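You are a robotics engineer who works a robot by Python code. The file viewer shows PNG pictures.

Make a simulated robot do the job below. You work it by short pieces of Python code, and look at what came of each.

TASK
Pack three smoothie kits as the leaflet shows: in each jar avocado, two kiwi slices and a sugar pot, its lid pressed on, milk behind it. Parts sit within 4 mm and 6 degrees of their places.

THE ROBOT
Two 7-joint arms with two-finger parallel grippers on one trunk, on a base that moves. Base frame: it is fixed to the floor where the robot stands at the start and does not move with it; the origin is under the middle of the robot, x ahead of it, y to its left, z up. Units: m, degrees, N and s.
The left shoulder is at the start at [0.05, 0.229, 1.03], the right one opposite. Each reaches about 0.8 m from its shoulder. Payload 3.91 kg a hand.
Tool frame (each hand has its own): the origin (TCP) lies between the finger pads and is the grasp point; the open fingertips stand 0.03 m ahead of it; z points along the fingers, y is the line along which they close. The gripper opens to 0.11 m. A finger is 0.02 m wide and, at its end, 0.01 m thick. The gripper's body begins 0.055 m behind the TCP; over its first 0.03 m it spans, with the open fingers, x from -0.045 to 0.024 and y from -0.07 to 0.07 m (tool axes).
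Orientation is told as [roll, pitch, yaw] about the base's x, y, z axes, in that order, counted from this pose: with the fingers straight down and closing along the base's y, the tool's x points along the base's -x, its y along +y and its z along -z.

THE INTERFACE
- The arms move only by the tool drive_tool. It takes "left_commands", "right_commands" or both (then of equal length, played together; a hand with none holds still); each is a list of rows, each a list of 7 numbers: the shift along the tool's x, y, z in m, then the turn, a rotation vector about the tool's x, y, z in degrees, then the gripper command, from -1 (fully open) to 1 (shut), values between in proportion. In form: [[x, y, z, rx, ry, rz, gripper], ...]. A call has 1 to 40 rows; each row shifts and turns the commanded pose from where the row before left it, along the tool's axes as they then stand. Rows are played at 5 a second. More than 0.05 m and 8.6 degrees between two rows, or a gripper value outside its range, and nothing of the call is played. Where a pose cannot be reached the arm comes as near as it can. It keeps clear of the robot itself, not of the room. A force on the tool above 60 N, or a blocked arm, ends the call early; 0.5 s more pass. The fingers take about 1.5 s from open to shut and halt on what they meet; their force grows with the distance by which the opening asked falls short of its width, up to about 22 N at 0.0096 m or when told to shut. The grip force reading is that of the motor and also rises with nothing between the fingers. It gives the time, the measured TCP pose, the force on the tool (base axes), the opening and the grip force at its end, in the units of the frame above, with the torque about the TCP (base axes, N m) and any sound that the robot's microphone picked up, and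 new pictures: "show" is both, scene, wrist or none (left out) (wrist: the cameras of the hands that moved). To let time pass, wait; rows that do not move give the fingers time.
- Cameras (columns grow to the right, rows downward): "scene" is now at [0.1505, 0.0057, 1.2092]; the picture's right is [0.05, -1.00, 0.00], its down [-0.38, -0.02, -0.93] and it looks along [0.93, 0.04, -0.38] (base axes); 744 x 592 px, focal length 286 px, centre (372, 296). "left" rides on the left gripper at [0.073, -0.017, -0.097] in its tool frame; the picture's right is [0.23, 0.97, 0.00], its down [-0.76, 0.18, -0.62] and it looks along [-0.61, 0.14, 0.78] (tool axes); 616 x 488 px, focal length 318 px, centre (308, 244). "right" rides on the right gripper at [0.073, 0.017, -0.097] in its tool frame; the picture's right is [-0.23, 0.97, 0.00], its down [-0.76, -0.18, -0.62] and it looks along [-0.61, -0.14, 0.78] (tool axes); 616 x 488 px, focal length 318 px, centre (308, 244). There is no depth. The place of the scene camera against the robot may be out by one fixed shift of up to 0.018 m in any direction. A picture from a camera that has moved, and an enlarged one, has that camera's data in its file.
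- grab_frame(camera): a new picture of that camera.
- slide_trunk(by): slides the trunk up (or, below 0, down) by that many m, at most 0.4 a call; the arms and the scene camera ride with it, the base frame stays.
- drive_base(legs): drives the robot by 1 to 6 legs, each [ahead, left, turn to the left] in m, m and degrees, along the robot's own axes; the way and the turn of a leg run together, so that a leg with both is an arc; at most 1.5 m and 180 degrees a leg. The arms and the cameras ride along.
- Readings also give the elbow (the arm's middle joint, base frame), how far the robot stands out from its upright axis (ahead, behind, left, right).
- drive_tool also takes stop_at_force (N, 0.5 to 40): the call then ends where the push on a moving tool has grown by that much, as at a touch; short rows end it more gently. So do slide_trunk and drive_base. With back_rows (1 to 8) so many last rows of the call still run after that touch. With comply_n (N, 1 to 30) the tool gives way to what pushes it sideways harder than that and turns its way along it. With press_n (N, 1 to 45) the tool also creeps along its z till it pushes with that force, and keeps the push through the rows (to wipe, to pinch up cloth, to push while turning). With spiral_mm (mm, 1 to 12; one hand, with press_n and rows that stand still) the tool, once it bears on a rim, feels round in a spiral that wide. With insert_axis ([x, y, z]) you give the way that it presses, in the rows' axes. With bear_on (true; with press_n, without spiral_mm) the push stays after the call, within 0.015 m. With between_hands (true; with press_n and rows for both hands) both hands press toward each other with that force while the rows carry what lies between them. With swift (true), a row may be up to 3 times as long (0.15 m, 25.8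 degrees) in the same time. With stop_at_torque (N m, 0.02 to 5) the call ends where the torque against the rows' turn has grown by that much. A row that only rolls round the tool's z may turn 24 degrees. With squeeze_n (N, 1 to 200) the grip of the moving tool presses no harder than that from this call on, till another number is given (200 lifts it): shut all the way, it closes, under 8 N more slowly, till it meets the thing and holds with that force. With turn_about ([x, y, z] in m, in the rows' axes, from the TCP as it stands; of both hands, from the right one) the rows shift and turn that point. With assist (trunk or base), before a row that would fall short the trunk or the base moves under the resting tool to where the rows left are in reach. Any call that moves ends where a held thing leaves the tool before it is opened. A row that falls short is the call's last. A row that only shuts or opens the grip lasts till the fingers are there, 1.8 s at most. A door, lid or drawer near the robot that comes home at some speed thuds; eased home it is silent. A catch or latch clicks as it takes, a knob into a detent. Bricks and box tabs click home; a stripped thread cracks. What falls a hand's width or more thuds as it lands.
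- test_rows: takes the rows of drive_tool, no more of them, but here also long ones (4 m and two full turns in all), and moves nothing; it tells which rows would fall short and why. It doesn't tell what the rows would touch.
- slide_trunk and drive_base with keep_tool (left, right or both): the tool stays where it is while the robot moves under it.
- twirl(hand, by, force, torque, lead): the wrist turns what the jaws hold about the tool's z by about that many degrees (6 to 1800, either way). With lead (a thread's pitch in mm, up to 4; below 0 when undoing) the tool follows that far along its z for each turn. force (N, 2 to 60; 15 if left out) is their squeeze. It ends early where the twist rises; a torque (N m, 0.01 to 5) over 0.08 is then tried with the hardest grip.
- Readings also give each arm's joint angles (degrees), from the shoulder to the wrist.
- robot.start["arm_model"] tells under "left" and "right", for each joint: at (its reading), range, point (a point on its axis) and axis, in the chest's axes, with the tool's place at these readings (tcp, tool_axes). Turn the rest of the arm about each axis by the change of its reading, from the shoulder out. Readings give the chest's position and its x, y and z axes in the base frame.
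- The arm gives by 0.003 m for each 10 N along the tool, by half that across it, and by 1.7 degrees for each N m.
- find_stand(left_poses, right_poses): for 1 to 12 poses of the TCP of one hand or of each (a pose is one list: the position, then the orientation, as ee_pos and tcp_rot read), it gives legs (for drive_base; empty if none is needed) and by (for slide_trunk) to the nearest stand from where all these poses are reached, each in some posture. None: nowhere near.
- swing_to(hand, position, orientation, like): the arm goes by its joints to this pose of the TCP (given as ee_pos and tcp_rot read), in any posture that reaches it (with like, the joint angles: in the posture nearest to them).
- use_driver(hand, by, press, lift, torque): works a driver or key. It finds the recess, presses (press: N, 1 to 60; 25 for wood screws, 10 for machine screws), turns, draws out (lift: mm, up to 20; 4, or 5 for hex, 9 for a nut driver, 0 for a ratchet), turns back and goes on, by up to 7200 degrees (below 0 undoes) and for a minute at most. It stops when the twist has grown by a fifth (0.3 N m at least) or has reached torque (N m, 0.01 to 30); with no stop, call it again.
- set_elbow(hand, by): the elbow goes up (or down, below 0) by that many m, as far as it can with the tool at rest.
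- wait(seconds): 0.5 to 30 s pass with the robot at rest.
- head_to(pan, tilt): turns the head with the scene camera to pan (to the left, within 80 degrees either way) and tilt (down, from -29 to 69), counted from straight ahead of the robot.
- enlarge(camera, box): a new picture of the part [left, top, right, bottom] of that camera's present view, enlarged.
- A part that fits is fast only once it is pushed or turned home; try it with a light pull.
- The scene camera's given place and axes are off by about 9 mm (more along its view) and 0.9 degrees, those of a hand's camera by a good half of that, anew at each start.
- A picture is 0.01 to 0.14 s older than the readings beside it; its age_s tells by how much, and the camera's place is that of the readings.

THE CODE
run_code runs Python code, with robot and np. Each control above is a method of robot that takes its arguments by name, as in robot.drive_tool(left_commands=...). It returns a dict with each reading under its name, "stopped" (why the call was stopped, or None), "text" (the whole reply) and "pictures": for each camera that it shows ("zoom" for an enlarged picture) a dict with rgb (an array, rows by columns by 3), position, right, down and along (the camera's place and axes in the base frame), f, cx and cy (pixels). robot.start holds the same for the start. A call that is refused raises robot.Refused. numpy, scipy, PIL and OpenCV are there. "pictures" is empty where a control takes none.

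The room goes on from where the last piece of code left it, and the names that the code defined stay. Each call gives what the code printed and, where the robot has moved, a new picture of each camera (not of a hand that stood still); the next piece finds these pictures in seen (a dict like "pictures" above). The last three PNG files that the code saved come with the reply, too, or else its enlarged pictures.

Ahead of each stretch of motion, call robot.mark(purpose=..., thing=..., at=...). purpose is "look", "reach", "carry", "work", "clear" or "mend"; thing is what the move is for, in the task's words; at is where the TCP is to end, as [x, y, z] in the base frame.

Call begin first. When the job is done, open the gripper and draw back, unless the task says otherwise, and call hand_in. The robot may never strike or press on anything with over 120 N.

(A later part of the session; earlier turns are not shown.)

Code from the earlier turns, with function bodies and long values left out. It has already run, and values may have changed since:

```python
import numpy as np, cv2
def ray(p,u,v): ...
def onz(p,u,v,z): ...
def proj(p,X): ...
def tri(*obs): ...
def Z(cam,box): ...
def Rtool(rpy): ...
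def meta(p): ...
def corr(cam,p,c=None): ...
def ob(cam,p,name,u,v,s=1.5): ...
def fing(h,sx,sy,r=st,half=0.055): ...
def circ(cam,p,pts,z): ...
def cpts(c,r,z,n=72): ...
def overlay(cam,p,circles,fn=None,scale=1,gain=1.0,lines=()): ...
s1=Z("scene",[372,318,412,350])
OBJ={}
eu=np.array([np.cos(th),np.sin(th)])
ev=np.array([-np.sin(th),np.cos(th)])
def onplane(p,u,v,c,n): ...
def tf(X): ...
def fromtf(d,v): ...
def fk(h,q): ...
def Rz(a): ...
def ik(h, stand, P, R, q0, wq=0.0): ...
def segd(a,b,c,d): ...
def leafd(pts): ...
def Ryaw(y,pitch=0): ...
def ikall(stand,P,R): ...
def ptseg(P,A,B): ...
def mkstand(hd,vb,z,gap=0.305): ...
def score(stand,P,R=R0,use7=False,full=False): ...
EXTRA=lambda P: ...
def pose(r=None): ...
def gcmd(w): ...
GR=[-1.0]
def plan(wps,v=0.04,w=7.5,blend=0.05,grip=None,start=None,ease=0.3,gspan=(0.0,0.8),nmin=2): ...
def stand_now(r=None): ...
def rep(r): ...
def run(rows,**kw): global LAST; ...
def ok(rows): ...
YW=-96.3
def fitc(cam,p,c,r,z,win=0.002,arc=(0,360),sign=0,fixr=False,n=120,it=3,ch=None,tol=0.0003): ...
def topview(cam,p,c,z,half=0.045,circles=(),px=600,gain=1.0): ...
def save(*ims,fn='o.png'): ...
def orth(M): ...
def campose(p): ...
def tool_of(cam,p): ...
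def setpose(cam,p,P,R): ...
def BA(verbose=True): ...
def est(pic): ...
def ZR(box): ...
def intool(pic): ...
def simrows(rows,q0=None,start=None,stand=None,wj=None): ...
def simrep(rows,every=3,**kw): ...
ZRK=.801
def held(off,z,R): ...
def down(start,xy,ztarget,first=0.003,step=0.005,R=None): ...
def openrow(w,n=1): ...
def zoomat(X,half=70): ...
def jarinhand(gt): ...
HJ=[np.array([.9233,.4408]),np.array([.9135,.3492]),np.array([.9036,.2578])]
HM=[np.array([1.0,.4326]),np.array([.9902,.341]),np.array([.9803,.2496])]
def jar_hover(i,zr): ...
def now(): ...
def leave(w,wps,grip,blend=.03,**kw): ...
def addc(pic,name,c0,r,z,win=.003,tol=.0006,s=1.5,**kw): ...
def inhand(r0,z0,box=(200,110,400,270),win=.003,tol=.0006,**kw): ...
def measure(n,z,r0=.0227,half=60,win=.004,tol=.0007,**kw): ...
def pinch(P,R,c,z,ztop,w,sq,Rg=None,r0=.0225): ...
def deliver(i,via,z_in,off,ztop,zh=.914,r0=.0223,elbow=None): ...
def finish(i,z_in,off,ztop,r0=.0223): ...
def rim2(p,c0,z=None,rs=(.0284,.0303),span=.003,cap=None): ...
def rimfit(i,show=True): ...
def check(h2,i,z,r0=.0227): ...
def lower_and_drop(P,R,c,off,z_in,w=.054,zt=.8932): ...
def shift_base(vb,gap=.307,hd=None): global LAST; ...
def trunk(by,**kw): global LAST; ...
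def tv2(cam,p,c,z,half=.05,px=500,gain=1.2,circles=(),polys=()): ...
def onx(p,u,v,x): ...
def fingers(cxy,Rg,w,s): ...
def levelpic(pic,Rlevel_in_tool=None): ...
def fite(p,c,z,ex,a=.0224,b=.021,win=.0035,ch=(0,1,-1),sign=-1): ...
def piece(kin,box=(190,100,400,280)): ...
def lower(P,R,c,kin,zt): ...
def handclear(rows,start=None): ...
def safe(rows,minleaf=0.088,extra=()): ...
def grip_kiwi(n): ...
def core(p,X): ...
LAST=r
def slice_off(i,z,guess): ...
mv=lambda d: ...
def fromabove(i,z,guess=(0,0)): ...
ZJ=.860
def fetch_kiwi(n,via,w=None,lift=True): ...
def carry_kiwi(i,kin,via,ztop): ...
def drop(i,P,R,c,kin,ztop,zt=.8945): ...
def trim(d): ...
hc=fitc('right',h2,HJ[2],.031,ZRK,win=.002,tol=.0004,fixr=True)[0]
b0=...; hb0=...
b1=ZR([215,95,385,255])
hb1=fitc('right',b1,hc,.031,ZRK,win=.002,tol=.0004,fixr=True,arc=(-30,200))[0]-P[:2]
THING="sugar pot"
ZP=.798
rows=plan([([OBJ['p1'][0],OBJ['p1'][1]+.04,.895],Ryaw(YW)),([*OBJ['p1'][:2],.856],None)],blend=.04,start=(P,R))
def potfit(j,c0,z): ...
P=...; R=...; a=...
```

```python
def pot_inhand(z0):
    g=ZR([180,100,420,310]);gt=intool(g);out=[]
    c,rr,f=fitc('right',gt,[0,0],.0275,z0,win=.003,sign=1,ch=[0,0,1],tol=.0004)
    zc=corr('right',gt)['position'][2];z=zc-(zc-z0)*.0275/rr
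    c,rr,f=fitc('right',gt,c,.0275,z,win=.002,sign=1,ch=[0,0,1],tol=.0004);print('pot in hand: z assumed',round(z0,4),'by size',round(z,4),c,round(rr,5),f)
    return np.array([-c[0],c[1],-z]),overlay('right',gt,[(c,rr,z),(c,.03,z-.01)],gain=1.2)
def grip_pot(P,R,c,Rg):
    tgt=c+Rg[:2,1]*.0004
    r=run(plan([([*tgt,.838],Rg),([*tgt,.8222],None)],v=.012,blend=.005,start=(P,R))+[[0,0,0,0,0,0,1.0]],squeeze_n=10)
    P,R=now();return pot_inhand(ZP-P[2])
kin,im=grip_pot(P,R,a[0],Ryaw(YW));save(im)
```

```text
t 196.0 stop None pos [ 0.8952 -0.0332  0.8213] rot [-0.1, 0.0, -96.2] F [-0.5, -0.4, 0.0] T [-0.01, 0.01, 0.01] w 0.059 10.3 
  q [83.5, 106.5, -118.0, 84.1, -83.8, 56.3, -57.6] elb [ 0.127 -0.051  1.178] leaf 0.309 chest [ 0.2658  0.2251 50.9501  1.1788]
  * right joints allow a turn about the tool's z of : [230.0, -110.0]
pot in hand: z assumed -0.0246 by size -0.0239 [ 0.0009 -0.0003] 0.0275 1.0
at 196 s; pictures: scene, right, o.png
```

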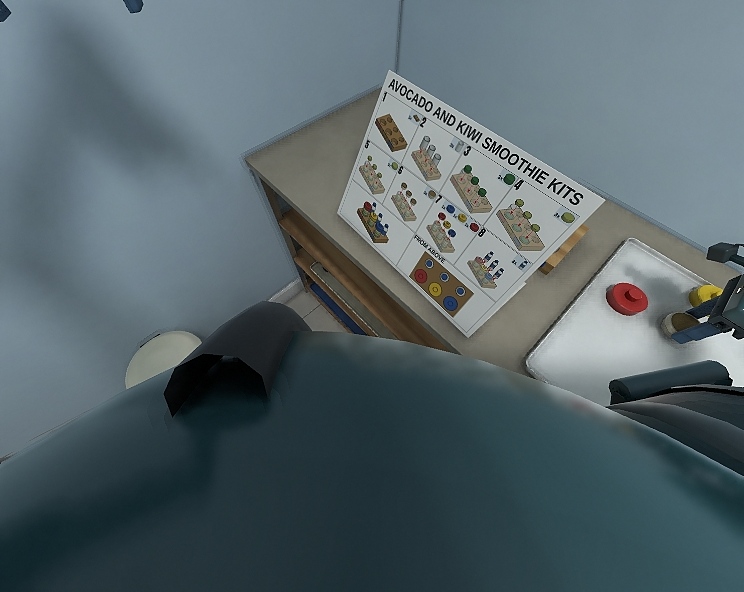

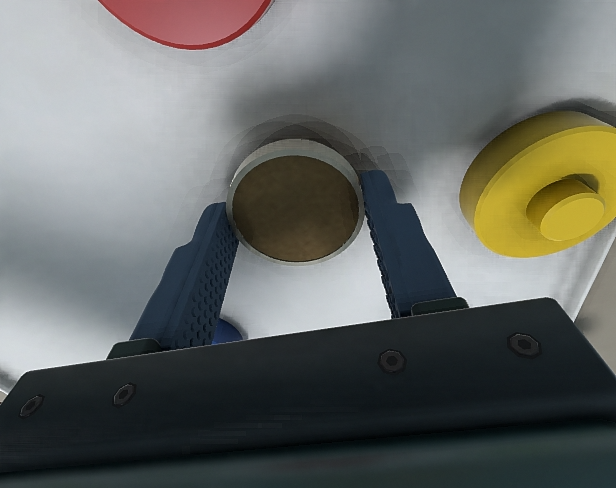

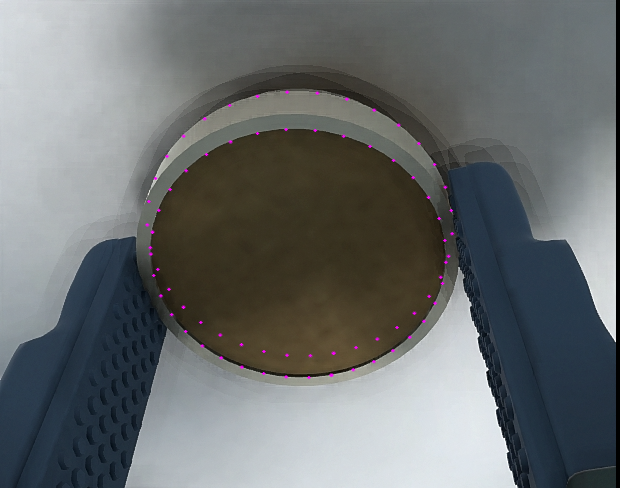

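```python
def carry_pot(i,kin,via,Rg=None):
    Rg=Ryaw(YW) if Rg is None else Rg
    tg=HJ[i]-(Rg@kin)[:2];robot.mark(purpose="carry",thing=THING,at=[*tg,.894]);P,R=now()
    rows=plan(via(P)+[([*tg,.932],Rg),([*tg,.92],None)],blend=.035,start=(P,R),v=.035)
    if not safe(rows,extra=[[0,0,.026,0,0,0,0]]): print('NOT RUN');return
    r=run(rows);k2,im=pot_inhand(-kin[2]);P,R,c,h=rimfit(i,show=False)
    print('off mm',(((P+R@k2)[:2]-c)*1000).round(1));save(im,overlay('right',h,[(c,.0303,ZJ),(c,.0284,ZJ)],gain=1.3,scale=1.3));return P,R,c,k2
HOV=carry_pot(0,kin,lambda P:[([P[0],P[1]+.003,.875],Ryaw(YW)),([*fromtf(.33,.23),.932],None)])
```

```text
hand to leaflet 0.049
sim: rows 19 min leaf 0.107 margins [ 83.  36.  31.  44.  73.  33. 115.] err 0.0 end [ 82.  42. -96.  55. -88.  78. -20.]
t 200.2 stop None pos [0.9247 0.4392 0.9202] rot [-0.1, 0.0, -96.2] F [-0.9, 0.4, -0.4] T [-0.02, -0.01, 0.0] w 0.0587 11.0 
  q [85.1, 43.0, -95.7, 56.2, -87.9, 80.6, -19.6] elb [0.206 0.266 1.157] leaf 0.121 chest [ 0.2651  0.226  50.9501  1.1809]
  * right joints allow a turn about the tool's z of : [190.0, -150.0]
pot in hand: z assumed -0.0239 by size -0.024 [ 0.0009 -0.0003] 0.0275 1.0
[0.9246 0.4395 0.9202] rim [0.9239 0.4409] 0.41
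off mm [ 0.3 -2.2]
at 200 s; pictures: scene, right, o.png
```

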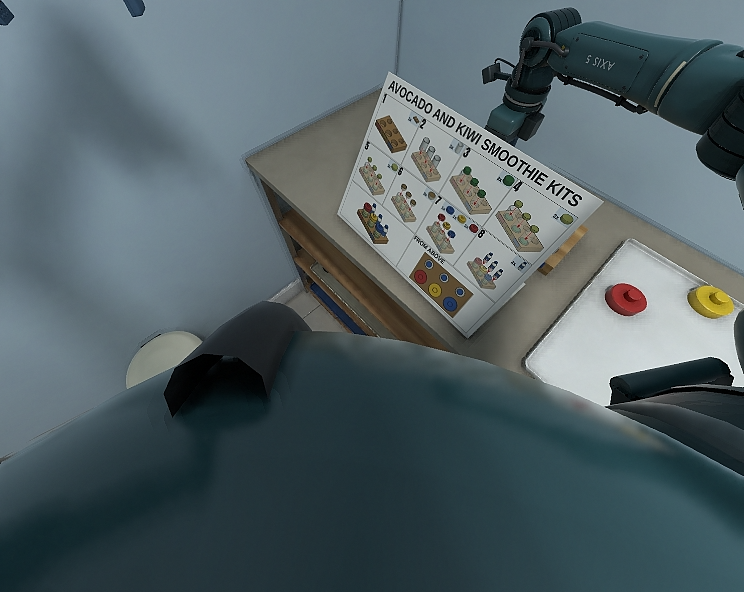

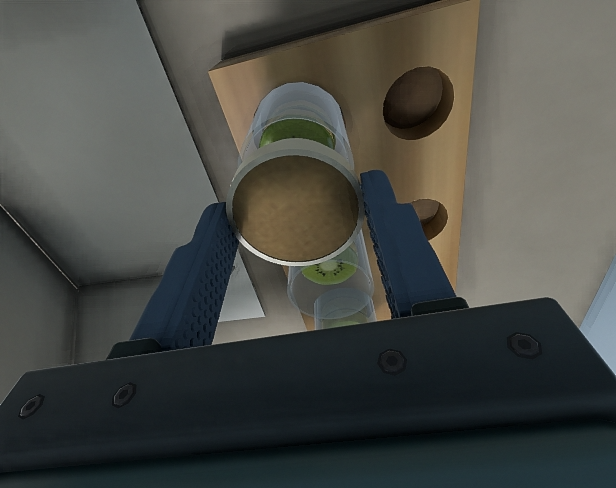

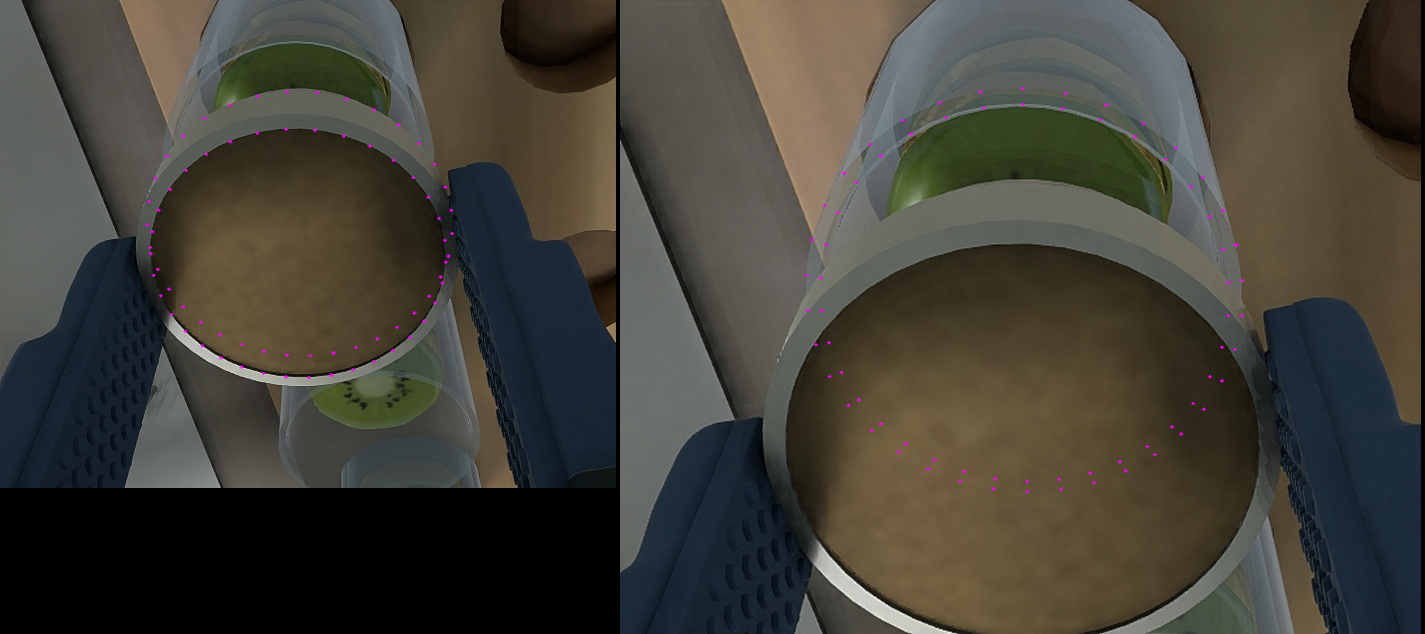

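```python
def milkhole(i):
    h=zoomat([*HM[i],ZRK],60);return fitc('right',h,HM[i],.022,ZRK,win=.003,tol=.0004,ch=[1,0,0],sign=1,fixr=True)
def seat_pot(i,P,R,c,k2):
    m0=milkhole(i);rel=c-m0[0]
    r=run(down((P,R),c-(R@k2)[:2],.860+.010+k2[2]-.005,first=.003,step=.004),stop_at_force=3)
    return rel,look_pot(i,rel,k2)
def look_pot(i,rel,k2):
    m1_=milkhole(i);k3,im=pot_inhand(-k2[2]);P,R=now();X=P+R@k3;e=X[:2]-(m1_[0]+rel)
    print('pot top z',round(X[2],4),'pot-jar mm',(e*1000).round(1),m1_[2])
    h=ZR([205,90,395,240]);save(im,overlay('right',h,[(m1_[0]+rel,.0302,.845),(m1_[0]+rel,.0302,.83)],gain=1.5,scale=1.4));return e,X[2]
rel,(e,zt)=seat_pot(0,*HOV)
```

```text
t 202.3 stop stopped in row 8 (right hand): the force on the tool changed by as much as was asked; the commanded pose now lies on the row's line, as far along as the tool got pos [0.9224 0.4412 0.8951] rot [-0.1, 0.0, -96.2] F [1.0, -0.8, -0.4] T [0.01, 0.0, 0.04] w 0.0587 9.7 
  q [82.4, 41.7, -95.7, 54.2, -88.2, 78.0, -20.3] elb [0.208 0.273 1.149] leaf 0.111 chest [ 0.2649  0.2259 50.9581  1.1809]
  * right joints allow a turn about the tool's z of : [190.0, -150.0]
  * stopped in row 8 (right hand) : the force on the tool changed by as much as was asked; the commanded pose now lies on the row's line, as far along as the tool got
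pot in hand: z assumed -0.024 by size -0.0239 [ 0.0008 -0.0003] 0.0275 1.0
pot top z 0.8711 pot-jar mm [-0.3 -0.3] 1.0
at 202 s; pictures: scene, right, o.png
```

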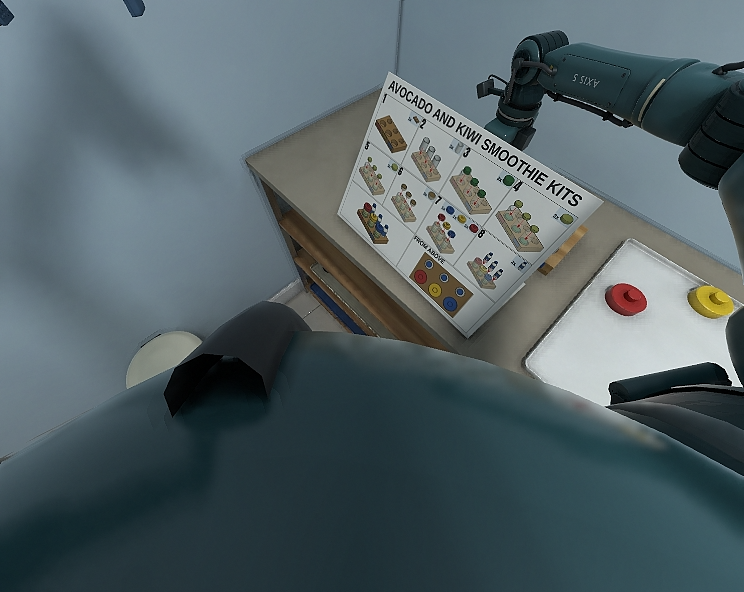

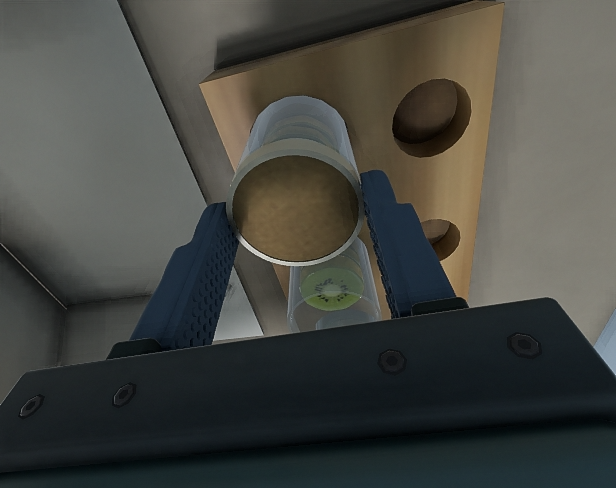

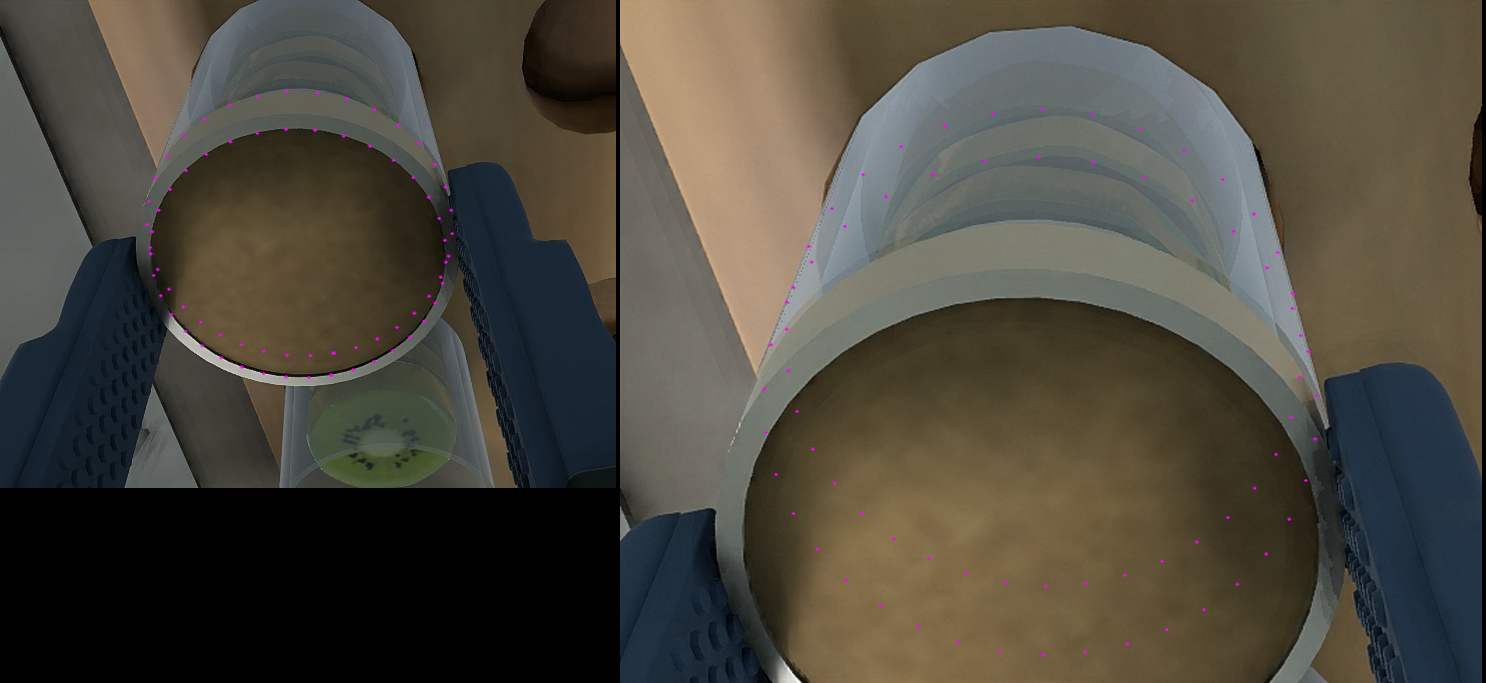

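```python
Rp=Ryaw(-175)
P,R=now()
rows=leave(.074,[([P[0],P[1],.928],Ryaw(YW)),([*fromtf(.33,.25),.928],Ryaw(-110)),([*(OBJ['p2'][:2]-.012*eu+.02*ev),.92],Rp),([*OBJ['p2'][:2],.857],None)],.074)
robot.mark(purpose="reach",thing=THING,at=[*OBJ['p2'][:2],.823])
if safe(rows,extra=[[0,0,.017,0,0,0,0]]*2):
    r=run(rows)
    j=zoomat(OBJ['p2'],78);P,R=est(j);a,b=potfit(j,OBJ['p2'],ZP)
    save(overlay('right',j,[(a[0],a[1],ZP),(b[0],b[1],ZP)],gain=1.2))
```

```text
hand to leaflet 0.05
sim: rows 24 min leaf 0.109 margins [ 67.  35.   0.  34.  73.  34. 141.] err 0.0001 end [  77.   91. -147.   36.  -24.   57.  -31.]
t 208.0 stop None pos [ 0.9479 -0.1929  0.8619] rot [0.0, -0.3, -175.0] F [-0.3, -0.9, -0.1] T [0.0, 0.0, 0.0] w 0.0739 0.0 
  q [93.6, 101.6, -129.2, 42.4, -62.7, 66.5, -18.8] elb [ 0.146 -0.033  1.164] leaf 0.326 chest [ 0.2643  0.2255 50.9501  1.1808]
  * right joints allow a turn about the tool's z of : [190.0, -150.0]
pot inner (array([ 0.9456, -0.1947]), np.float64(0.027493339593271507), np.float64(1.0)) outer (array([ 0.9456, -0.1947]), np.float64(0.030024674870344166), np.float64(0.94))
at 208 s; pictures: scene, right, o.png
```

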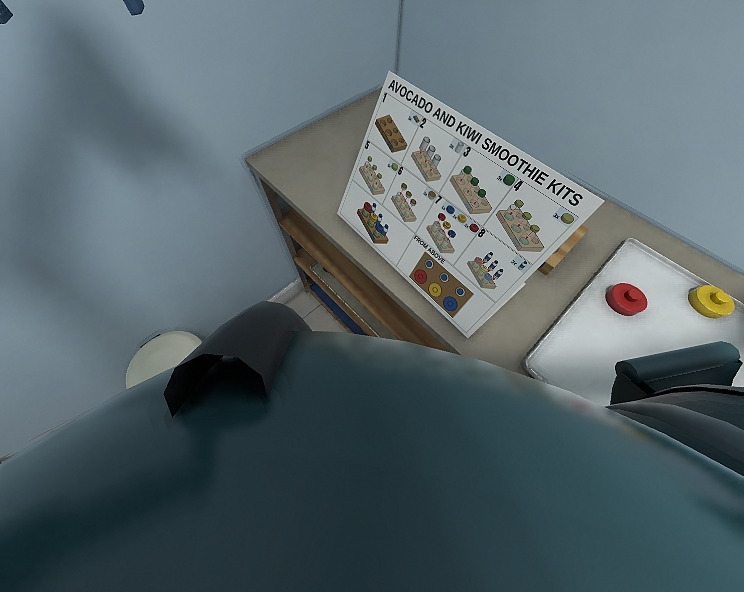

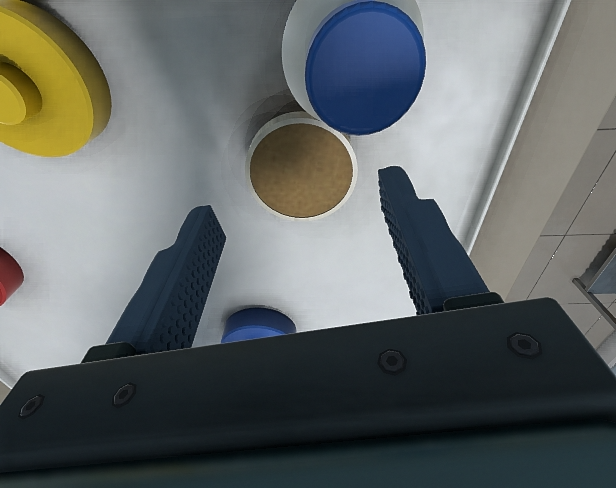

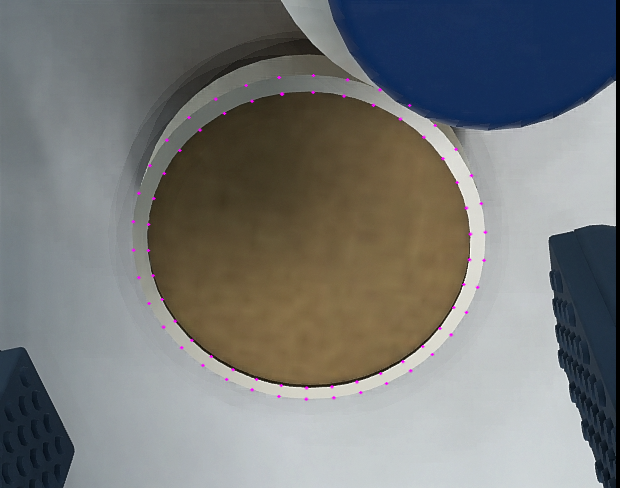

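```python
jm=ZR([270,0,460,150]);print('m3 cap',fitc('right',jm,OBJ['m3'],.0135,.872,win=.003,tol=.0004))
kin,im=grip_pot(P,R,a[0],Rp);save(im,fn='o2.png')
if .058<LAST['right_grip_width']<.0605 and abs(kin[2]-.024)<.003:
    HOV=carry_pot(1,kin,lambda P:[([*(P[:2]-.008*eu),.86],Rp),([*fromtf(.38,-.04),.925],Ryaw(-160)),([*fromtf(.33,.25),.932],Ryaw(YW))])
```

```text
m3 cap (array([ 1.0054, -0.2199]), np.float64(0.013838543269018842), np.float64(0.88))
t 210.9 stop None pos [ 0.9454 -0.1969  0.8198] rot [0.2, 0.5, -175.1] F [-0.8, 0.3, 0.5] T [-0.01, 0.01, 0.01] w 0.0582 8.3 
  q [75.0, 90.4, -147.4, 36.3, -21.3, 55.3, -32.0] elb [0.176 0.006 1.161] leaf 0.307 chest [ 0.2644  0.2253 50.9501  1.1813]
  * right joints allow a turn about the tool's z of : [200.0, -140.0]
pot in hand: z assumed -0.022 by size -0.0215 [-0.     -0.0004] 0.02749 0.88
hand to leaflet 0.055
sim: rows 21 min leaf 0.115 margins [ 91.  33.   6.  37.  66.  29. 144.] err 0.0001 end [ 71.  60. -79.  76. -98.  82. -17.]
t 215.3 stop None pos [0.9122 0.3518 0.9177] rot [-0.1, 0.3, -96.2] F [-0.4, 0.1, -0.5] T [0.02, 0.0, 0.0] w 0.0582 8.2 
  q [71.1, 60.3, -75.0, 77.7, -98.5, 86.2, -16.5] elb [0.218 0.168 1.13 ] leaf 0.122 chest [ 0.2653  0.2262 50.9501  1.1805]
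  * right joints allow a turn about the tool's z of : [190.0, -150.0]
pot in hand: z assumed -0.0215 by size -0.0215 [-0.0002 -0.0003] 0.0275 1.0
[0.9118 0.3522 0.918 ] rim [0.9146 0.35  ] 0.35
off mm [-3.1  2.5]
at 215 s; pictures: scene, right, o2.png, o.png
```

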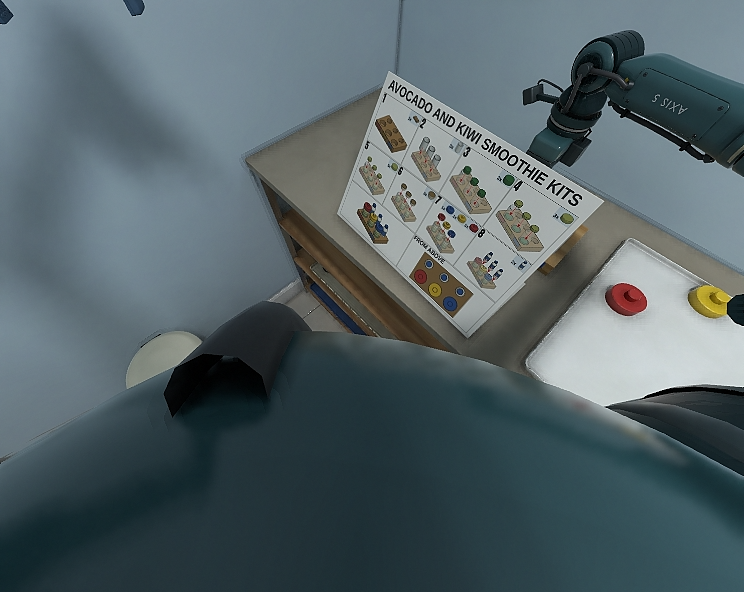

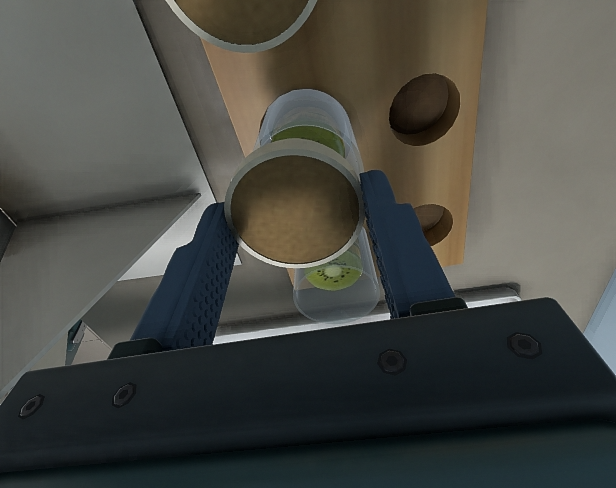

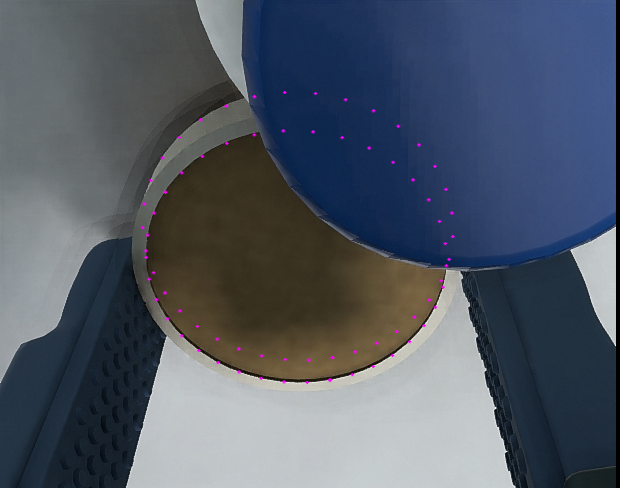

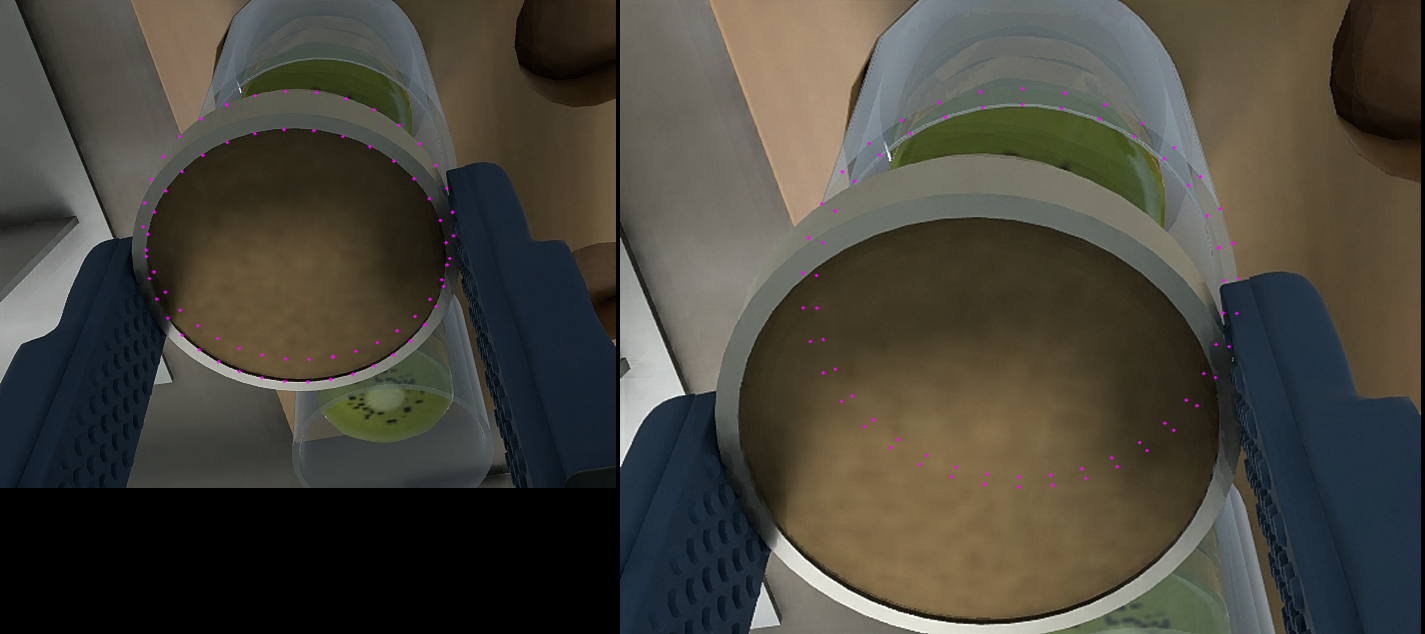

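```python
import inspect
rel,(e,zt)=seat_pot(1,*HOV)
```

```text
t 217.6 stop stopped in row 9 (right hand): the force on the tool changed by as much as was asked; the commanded pose now lies on the row's line, as far along as the tool got pos [0.9159 0.3475 0.8932] rot [-0.1, 0.3, -96.2] F [0.5, 0.0, 0.7] T [0.03, -0.03, 0.03] w 0.0582 8.1 
  q [68.5, 59.8, -75.5, 75.6, -99.0, 82.9, -17.9] elb [0.217 0.168 1.122] leaf 0.114 chest [ 0.2651  0.2264 50.9501  1.1804]
  * right joints allow a turn about the tool's z of : [190.0, -150.0]
  * stopped in row 9 (right hand) : the force on the tool changed by as much as was asked; the commanded pose now lies on the row's line, as far along as the tool got
pot in hand: z assumed -0.0215 by size -0.0214 [-0.0002 -0.0003] 0.0275 1.0
pot top z 0.8718 pot-jar mm [ 0.5 -0.4] 1.0
at 218 s; pictures: scene, right, o.png
```

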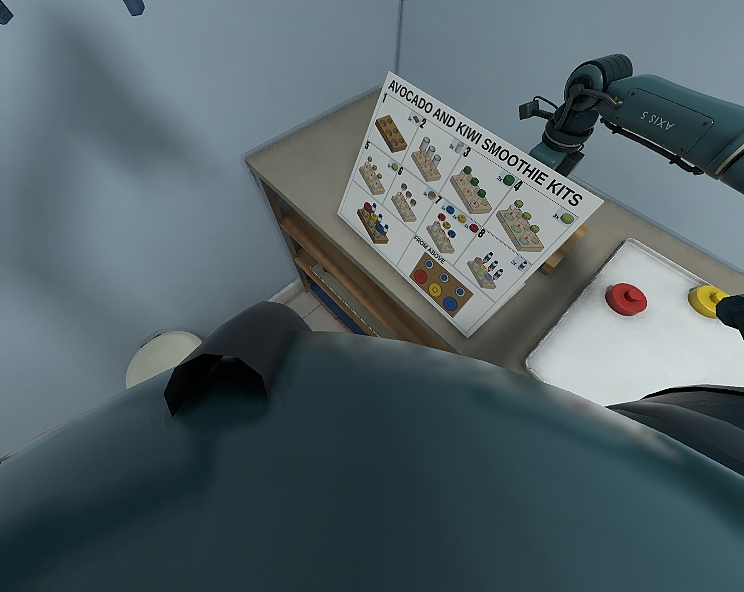

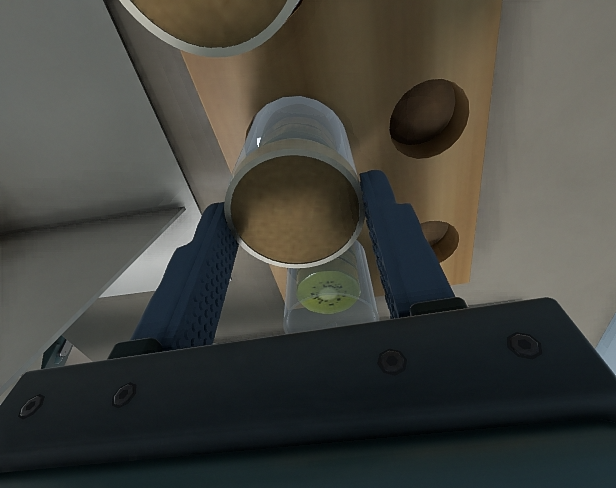

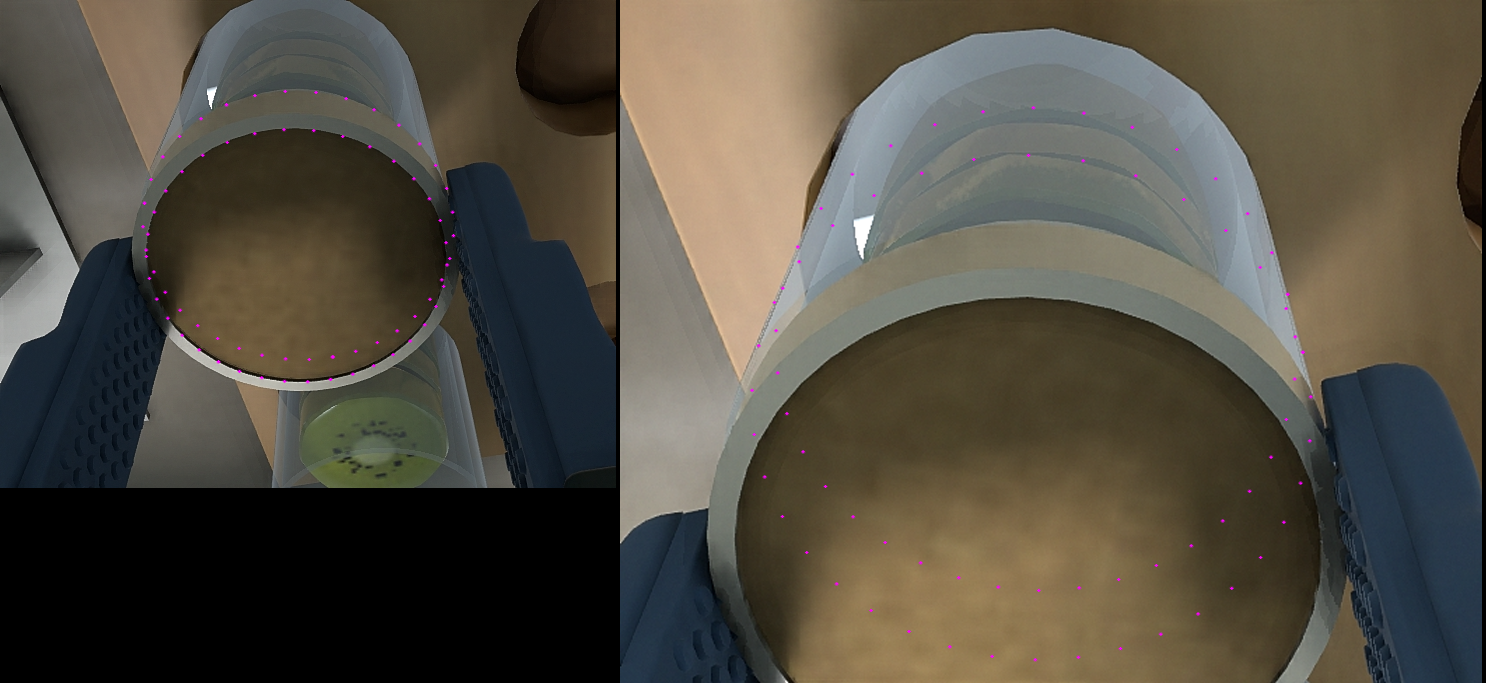

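```python
P,R=now();print(P)
for yw in (-186,-170,-155):
    Rg=Ryaw(yw)
    rows=leave(.074,[([P[0],P[1],.928],Ryaw(YW)),([.89,.2,.935],Ryaw(YW-15)),([.74,-.12,.925],Rg),([*OBJ['p3'][:2],.90],Rg),([*OBJ['p3'][:2],.857],None)],.074)
    print(yw,len(rows),handclear(rows));simrep(rows+[[0,0,.035,0,0,0,0]],every=4)
```

```text
[0.9152 0.3477 0.8933]
-186 21 0.05196432040144867
0 [ 68.  60. -76.  76. -99.  83. -18.] 0.0 elb [0.219 0.167 1.122] leaf 0.114
4 [ 67.  78. -74.  93. -95.  84.  -9.] 0.0 elb [0.208 0.076 1.154] leaf 0.152
8 [ 62. 105. -79. 110. -89.  73.   7.] 0.0 elb [ 0.143 -0.035  1.212] leaf 0.18
12 [ 61. 128. -91. 118. -85.  61.  19.] 0.0 elb [ 0.047 -0.095  1.264] leaf 0.269
16 [  64.  144. -105.  113.  -80.   54.   19.] 0.0 elb [-0.04  -0.117  1.282] leaf 0.342
20 [  69.  144. -121.  101.  -77.   45.    3.] 0.0 elb [-0.044 -0.126  1.257] leaf 0.342
21 [  73.  140. -127.   98.  -79.   41.    4.] 0.0 elb [-0.031 -0.128  1.236] leaf 0.342
sim: rows 22 min leaf 0.114 margins [ 97.   0.  20.  26.  65.  28. 150.] err 0.0002 end [  73.  140. -127.   98.  -79.   41.    4.]
-170 20 0.052010855796096524
0 [ 68.  60. -76.  76. -99.  83. -18.] 0.0 elb [0.219 0.167 1.122] leaf 0.114
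4 [ 68.  78. -74.  93. -95.  84.  -9.] 0.0 elb [0.208 0.077 1.154] leaf 0.151
8 [ 62. 106. -79. 111. -89.  72.   4.] 0.0 elb [ 0.137 -0.041  1.216] leaf 0.184
12 [ 61. 131. -94. 118. -84.  59.   9.] 0.0 elb [ 0.03  -0.101  1.271] leaf 0.29
16 [  65.  147. -110.  109.  -78.   53.   -5.] 0.0001 elb [-0.055 -0.121  1.279] leaf 0.342
20 [  73.  140. -127.   98.  -79.   41.  -12.] 0.0 elb [-0.031 -0.128  1.235] leaf 0.342
sim: rows 21 min leaf 0.114 margins [ 97.   0.  20.  26.  65.  28. 154.] err 0.0002 end [  73.  140. -127.   98.  -79.   41.  -12.]
-155 20 0.052010855796096524
0 [ 68.  60. -76.  76. -99.  83. -18.] 0.0 elb [0.219 0.167 1.122] leaf 0.114
4 [ 68.  78. -74.  93. -95.  84.  -9.] 0.0 elb [0.208 0.077 1.154] leaf 0.151
8 [ 62. 106. -79. 111. -89.  72.  -0.] 0.0 elb [ 0.137 -0.041  1.216] leaf 0.184
12 [ 61. 131. -94. 118. -84.  59.  -2.] 0.0 elb [ 0.029 -0.102  1.271] leaf 0.29
16 [  65.  147. -110.  109.  -78.   53.  -20.] 0.0002 elb [-0.055 -0.121  1.279] leaf 0.342
20 [  73.  140. -127.   98.  -79.   41.  -27.] 0.0 elb [-0.031 -0.128  1.236] leaf 0.342
sim: rows 21 min leaf 0.114 margins [ 97.   0.  20.  26.  65.  28. 144.] err 0.0002 end [  73.  140. -127.   98.  -79.   41.  -27.]
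at 218 s; pictures: none, as the robot has not moved
```

```python
print(stand_now(), tf(stand_now()[:2]))
T={'p3':[.695,-.209,.822],'p3h':[.695,-.209,.88],'blu':[.78,-.13,.825],'yel':[1.0056,-.068,.825],'red':[.897,.067,.825],'m1':[.621,-.1886,.88],'m2':[.6164,-.2456,.88],'m2h':[.6164,-.2456,.92],'m3':[1.0059,-.2202,.88],
'J0':[*HJ[0],.90],'J0h':[*HJ[0],.94],'J1':[*HJ[1],.90],'J2':[*HJ[2],.90],'M0':[*HM[0],.89],'M1':[*HM[1],.89],'M2':[*HM[2],.89]}
print(' '*22,' '.join(f'{k:>4}' for k in T))
for hd in (57,50,43):
  for vb in (.20,.253,.30):
    for z in (1.13,1.18,1.23):
        s=mkstand(hd,vb,z,.307)
        print(f'{hd} {vb:.3f} {z:.2f}'.ljust(22),' '.join(f'{score(s,np.array(p),Ryaw(YW)):4.0f}' for p in T.values()))
```

```text
[0.2651, 0.2264, np.float64(50.95005315800201), 1.1804] [-0.3059  0.2541]
                         p3  p3h  blu  yel  red   m1   m2  m2h   m3   J0  J0h   J1   J2   M0   M1   M2
57 0.200 1.13            16    7   22   39   48    2    3   -2  -99   19   26   32   34  -99   24   37
57 0.200 1.18            24   14   29   33   -7   11    9    5  -99   20   24   37   39  -99   18   42
57 0.200 1.23            21   23   33   22   37   19   13   12  -99   10   19   40   44  -99    4   40
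57 0.253 1.13            17    9   21   -7   46    2    4    0  -99   27   32   32   32  -99   35   36
57 0.253 1.18            19   15   28   27   45    9    8    6  -99   32   37   37   41  -99   37   41
57 0.253 1.23            10   21   30   13    0   13    8   10  -99   35   41   41   44  -99   31   46
57 0.300 1.13            16   10   21   13   41    5    5    3  -99   29   34   30   30   22   37   34
57 0.300 1.18            14   16   28   17   46   10    8    6  -99   35   36   35   40   22   41   41
57 0.300 1.23             9   14   24  -99   30    8    5    8  -99   38   40   40   44   12   42   48
50 0.200 1.13            19    9   29   35   43    4    5   -1  -99  -99  -99   28   35  -99  -99   36
50 0.200 1.18            26   17   35   28   46   12   13    7  -99  -99  -99   33   39  -99  -99   35
50 0.200 1.23            30   24   35   14   50   21   21   14  -99  -99  -99   35   43  -99  -99   28
50 0.253 1.13            18   10   26   31   18    5    6    2  -99   22   32   31   36  -99   27   36
50 0.253 1.18            26   18   33   23   33   13   15    8  -99   25   31   34   41  -99   22   40
50 0.253 1.23            24   24   36    3   46   21   19   15  -99   21   27   38   44  -99   12   40
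50 0.300 1.13            21   12   25   24   49    7    9    4  -99   26   33   31   35  -99   32   37
50 0.300 1.18            26   19   32   13    6   14   14    9  -99   32   37   37   40  -99   37   41
50 0.300 1.23            16   26   33  -99   37   20   13   15  -99   34   40   39   42  -99   30   45
43 0.200 1.13            23   15   36   27   43    6    7   -0  -99  -99  -99   22   37  -99  -99   23
43 0.200 1.18            30   22   41   17   49   15   15    8  -99  -99  -99   25   39  -99  -99   17
43 0.200 1.23            34   29   40  -99   54   20   23   16  -99  -99  -99   20   41  -99  -99    1
43 0.253 1.13            22   14   34   24   42    6    8    3  -99    6    8   28   37  -99  -99   37
43 0.253 1.18            29   21   40   12   48   15   16   10  -99  -99    4   31   41  -99  -99   34
43 0.253 1.23            31   28   39  -99   52   23   24   18  -99  -99  -99   35   42  -99  -99   28
43 0.300 1.13            23   15   32   17   45    8   11    6  -99   22   33   30   35  -99   24   37
43 0.300 1.18            29   21   38  -99   47   15   17   12  -99   26   33   33   39  -99   21   41
43 0.300 1.23            29   28   37  -99   51   23   24   19  -99   24   30   37   41  -99    9   38
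at 218 s; pictures: none, as the robot has not moved
```

```python
P,R=now();Rg=Ryaw(-176)
rows=leave(.074,[([P[0],P[1],.928],Ryaw(YW)),([.895,.19,.925],Ryaw(YW-15)),([.76,-.11,.872],Ryaw(-166)),([*OBJ['p3'][:2],.857],Rg)],.074)
simrep(rows+[[0,0,.035,0,0,0,0]],every=3)
if safe(rows):
    robot.mark(purpose="clear",thing="sugar pot",at=[P[0],P[1],.928])
    robot.mark(purpose="reach",thing="sugar pot",at=[*OBJ['p3'][:2],.8222])
    r=run(rows)
    j=zoomat(OBJ['p3'],78);P,R=est(j);a,b=potfit(j,OBJ['p3'],ZP);print(P)
    save(overlay('right',j,[(a[0],.0275,ZP),(b[0],.03,ZP)],gain=1.2))
```

```text
0 [ 68.  60. -76.  76. -99.  83. -18.] 0.0 elb [0.219 0.167 1.122] leaf 0.114
3 [ 69.  71. -74.  87. -97.  86. -13.] 0.0 elb [0.216 0.112 1.143] leaf 0.142
6 [ 63.  92. -76. 100. -92.  77.  -7.] 0.0 elb [0.181 0.014 1.18 ] leaf 0.166
9 [ 58. 111. -85. 111. -88.  63.   4.] 0.0 elb [ 0.122 -0.053  1.23 ] leaf 0.203
12 [ 57. 125. -99. 113. -85.  50.   8.] 0.0 elb [ 0.061 -0.087  1.267] leaf 0.289
15 [  60.  136. -114.  107.  -78.   42.    2.] 0.0 elb [ 0.006 -0.108  1.277] leaf 0.342
18 [  65.  142. -122.  101.  -73.   41.   -8.] 0.0 elb [-0.033 -0.121  1.268] leaf 0.342
19 [  70.  138. -128.   98.  -75.   38.   -7.] 0.0 elb [-0.018 -0.123  1.246] leaf 0.342
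sim: rows 20 min leaf 0.114 margins [ 99.   5.  19.  31.  65.  28. 154.] err 0.0 end [  70.  138. -128.   98.  -75.   38.   -7.]
hand to leaflet 0.058
sim: rows 19 min leaf 0.114 margins [ 99.   5.  25.  31.  65.  28. 154.] err 0.0 end [  65.  142. -122.  101.  -73.   41.   -8.]
t 222.3 stop None pos [ 0.6946 -0.2066  0.8607] rot [-0.1, -0.1, -175.6] F [0.5, 0.4, -0.1] T [0.01, -0.05, -0.02] w 0.0744 0.1 
  q [57.8, 139.1, -122.7, 101.9, -65.6, 35.3, -11.1] elb [-0.009 -0.109  1.295] leaf 0.343 chest [ 0.2651  0.2251 50.9501  1.1813]
  * right joints allow a turn about the tool's z of : [280.0, -160.0]
pot inner (array([ 0.6946, -0.2082]), np.float64(0.027629130362907924), np.float64(1.0)) outer (array([ 0.6946, -0.2082]), np.float64(0.030187427655639545), np.float64(0.98))
[ 0.6947 -0.2064  0.861 ]
at 222 s; pictures: scene, right, o.png
```

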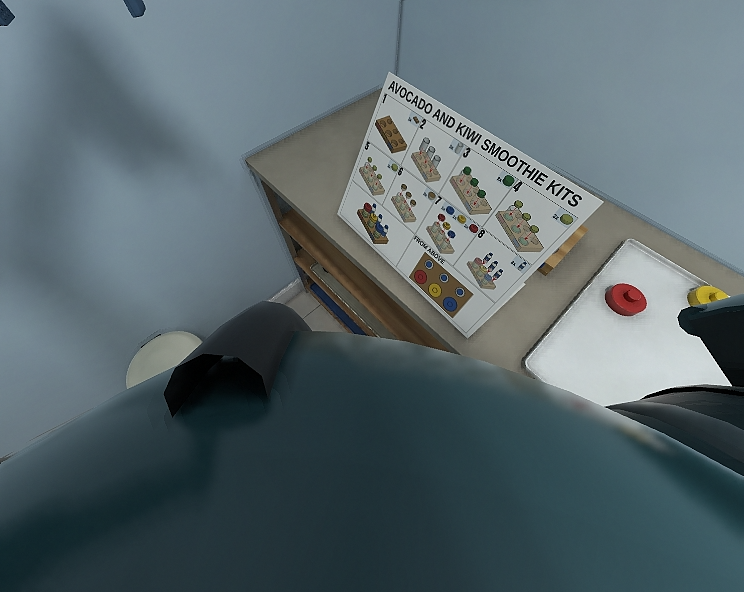

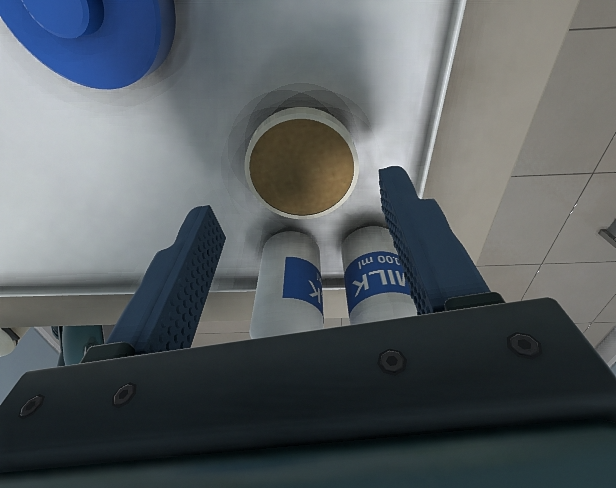

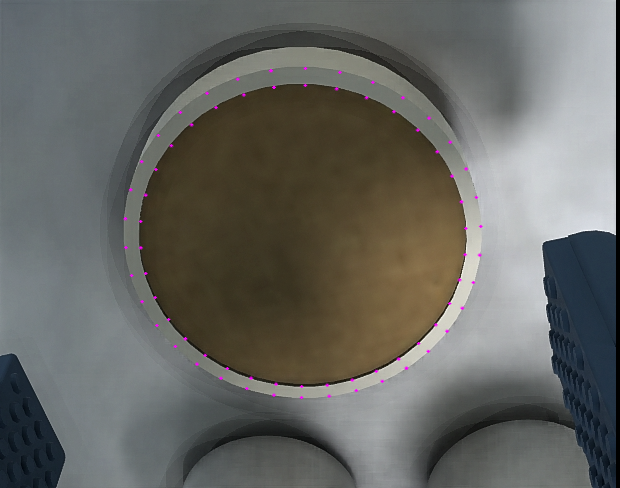

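```python
tgt=a[0]+Rg[:2,1]*.0004
r=run(plan([([*tgt,.838],Rg),([*tgt,.8232],None)],v=.012,blend=.005,start=(P,R)))
P,R=now();print(P,((P[:2]-tgt)*1000).round(1))
if .8205<P[2]<.8250 and abs((R.T@np.r_[P[:2]-tgt,0])[0])<.002:
    r=run([[0,0,0,0,0,0,1.0]],squeeze_n=10)
    P,R=now();kin,im=pot_inhand(ZP-P[2]);save(im)
```

```text
t 223.8 stop None pos [ 0.6978 -0.2129  0.8215] rot [0.5, 0.0, -176.2] F [0.0, -0.6, -0.4] T [0.02, -0.03, 0.04] w 0.0744 0.1 
  q [62.3, 133.5, -129.7, 97.1, -66.1, 30.8, -10.2] elb [ 0.01  -0.111  1.261] leaf 0.343 chest [ 0.265   0.225  50.9501  1.1813]
  * right joints allow a turn about the tool's z of : [280.0, -160.0]
[ 0.6978 -0.2125  0.8213] [ 3.2 -3.9]
at 224 s; pictures: scene, right
```

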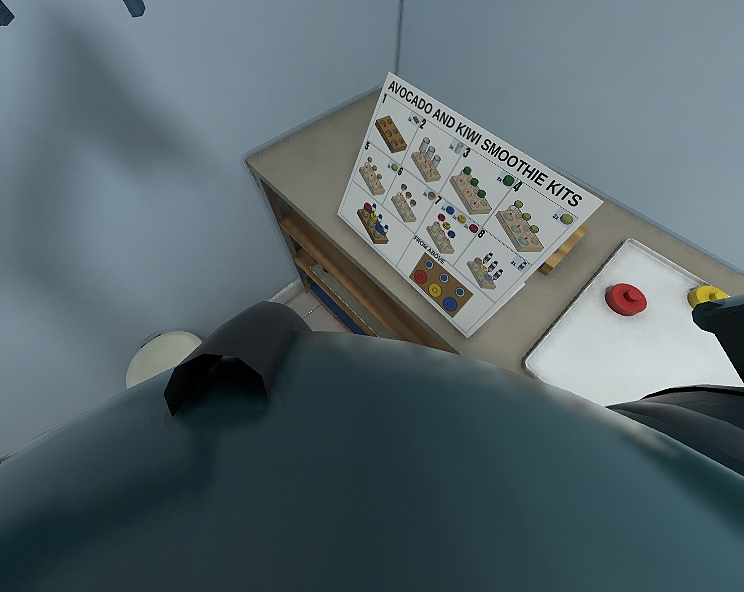

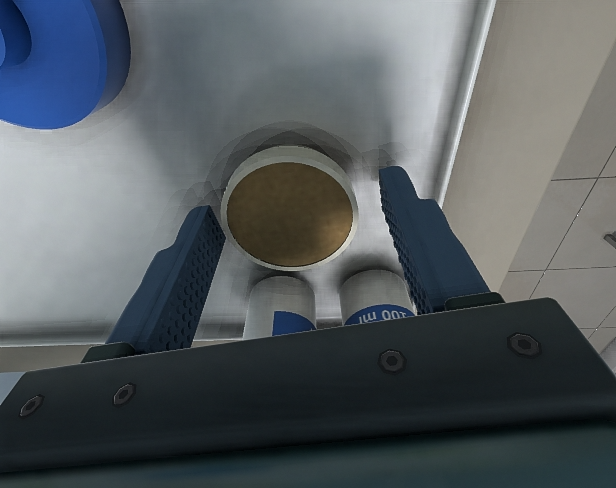

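```python
j=zoomat(OBJ['p3'],100);P,R=est(j);a,b=potfit(j,a[0],ZP);tgt=a[0]+Rg[:2,1]*.0004
r=run([[*map(float,R.T@(np.r_[tgt,.8222]-P)),0,0,0,GR[0]]])
P,R=now();print(P,((P[:2]-tgt)*1000).round(1))
if .8205<P[2]<.8250 and np.linalg.norm(P[:2]-tgt)<.0022:
    r=run([[0,0,0,0,0,0,1.0]],squeeze_n=10)
    P,R=now();kin,im=pot_inhand(ZP-P[2]);save(im)
```

```text
pot inner (array([ 0.6948, -0.2095]), np.float64(0.027551869596016413), np.float64(1.0)) outer (array([ 0.6948, -0.2094]), np.float64(0.030098517779925855), np.float64(0.93))
t 224.4 stop None pos [ 0.6944 -0.2093  0.8227] rot [0.5, 0.0, -176.1] F [-0.5, -0.7, -0.5] T [-0.01, 0.03, 0.03] w 0.0744 0.1 
  q [61.6, 133.8, -129.6, 98.2, -66.5, 30.1, -9.6] elb [ 0.01  -0.113  1.265] leaf 0.343 chest [ 0.2651  0.225  50.9501  1.1813]
  * right joints allow a turn about the tool's z of : [280.0, -170.0]
[ 0.6949 -0.2088  0.8225] [0.1 1. ]
t 225.6 stop None pos [ 0.6943 -0.2092  0.8228] rot [0.5, 0.0, -176.1] F [-0.6, 1.2, 0.1] T [-0.04, 0.0, 0.02] w 0.0589 8.1 
  q [61.5, 133.8, -129.6, 98.3, -66.5, 30.1, -9.6] elb [ 0.009 -0.111  1.265] leaf 0.343 chest [ 0.2651  0.2251 50.9501  1.1813]
  * left_mean force : [0.22, 0.16, 0.13]
  * right_mean force : [0.12, -0.12, 0.06]
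  * right joints allow a turn about the tool's z of : [280.0, -170.0]
pot in hand: z assumed -0.0246 by size -0.0238 [-0.0003 -0.0003] 0.0275 1.0
at 226 s; pictures: scene, right, o.png
```

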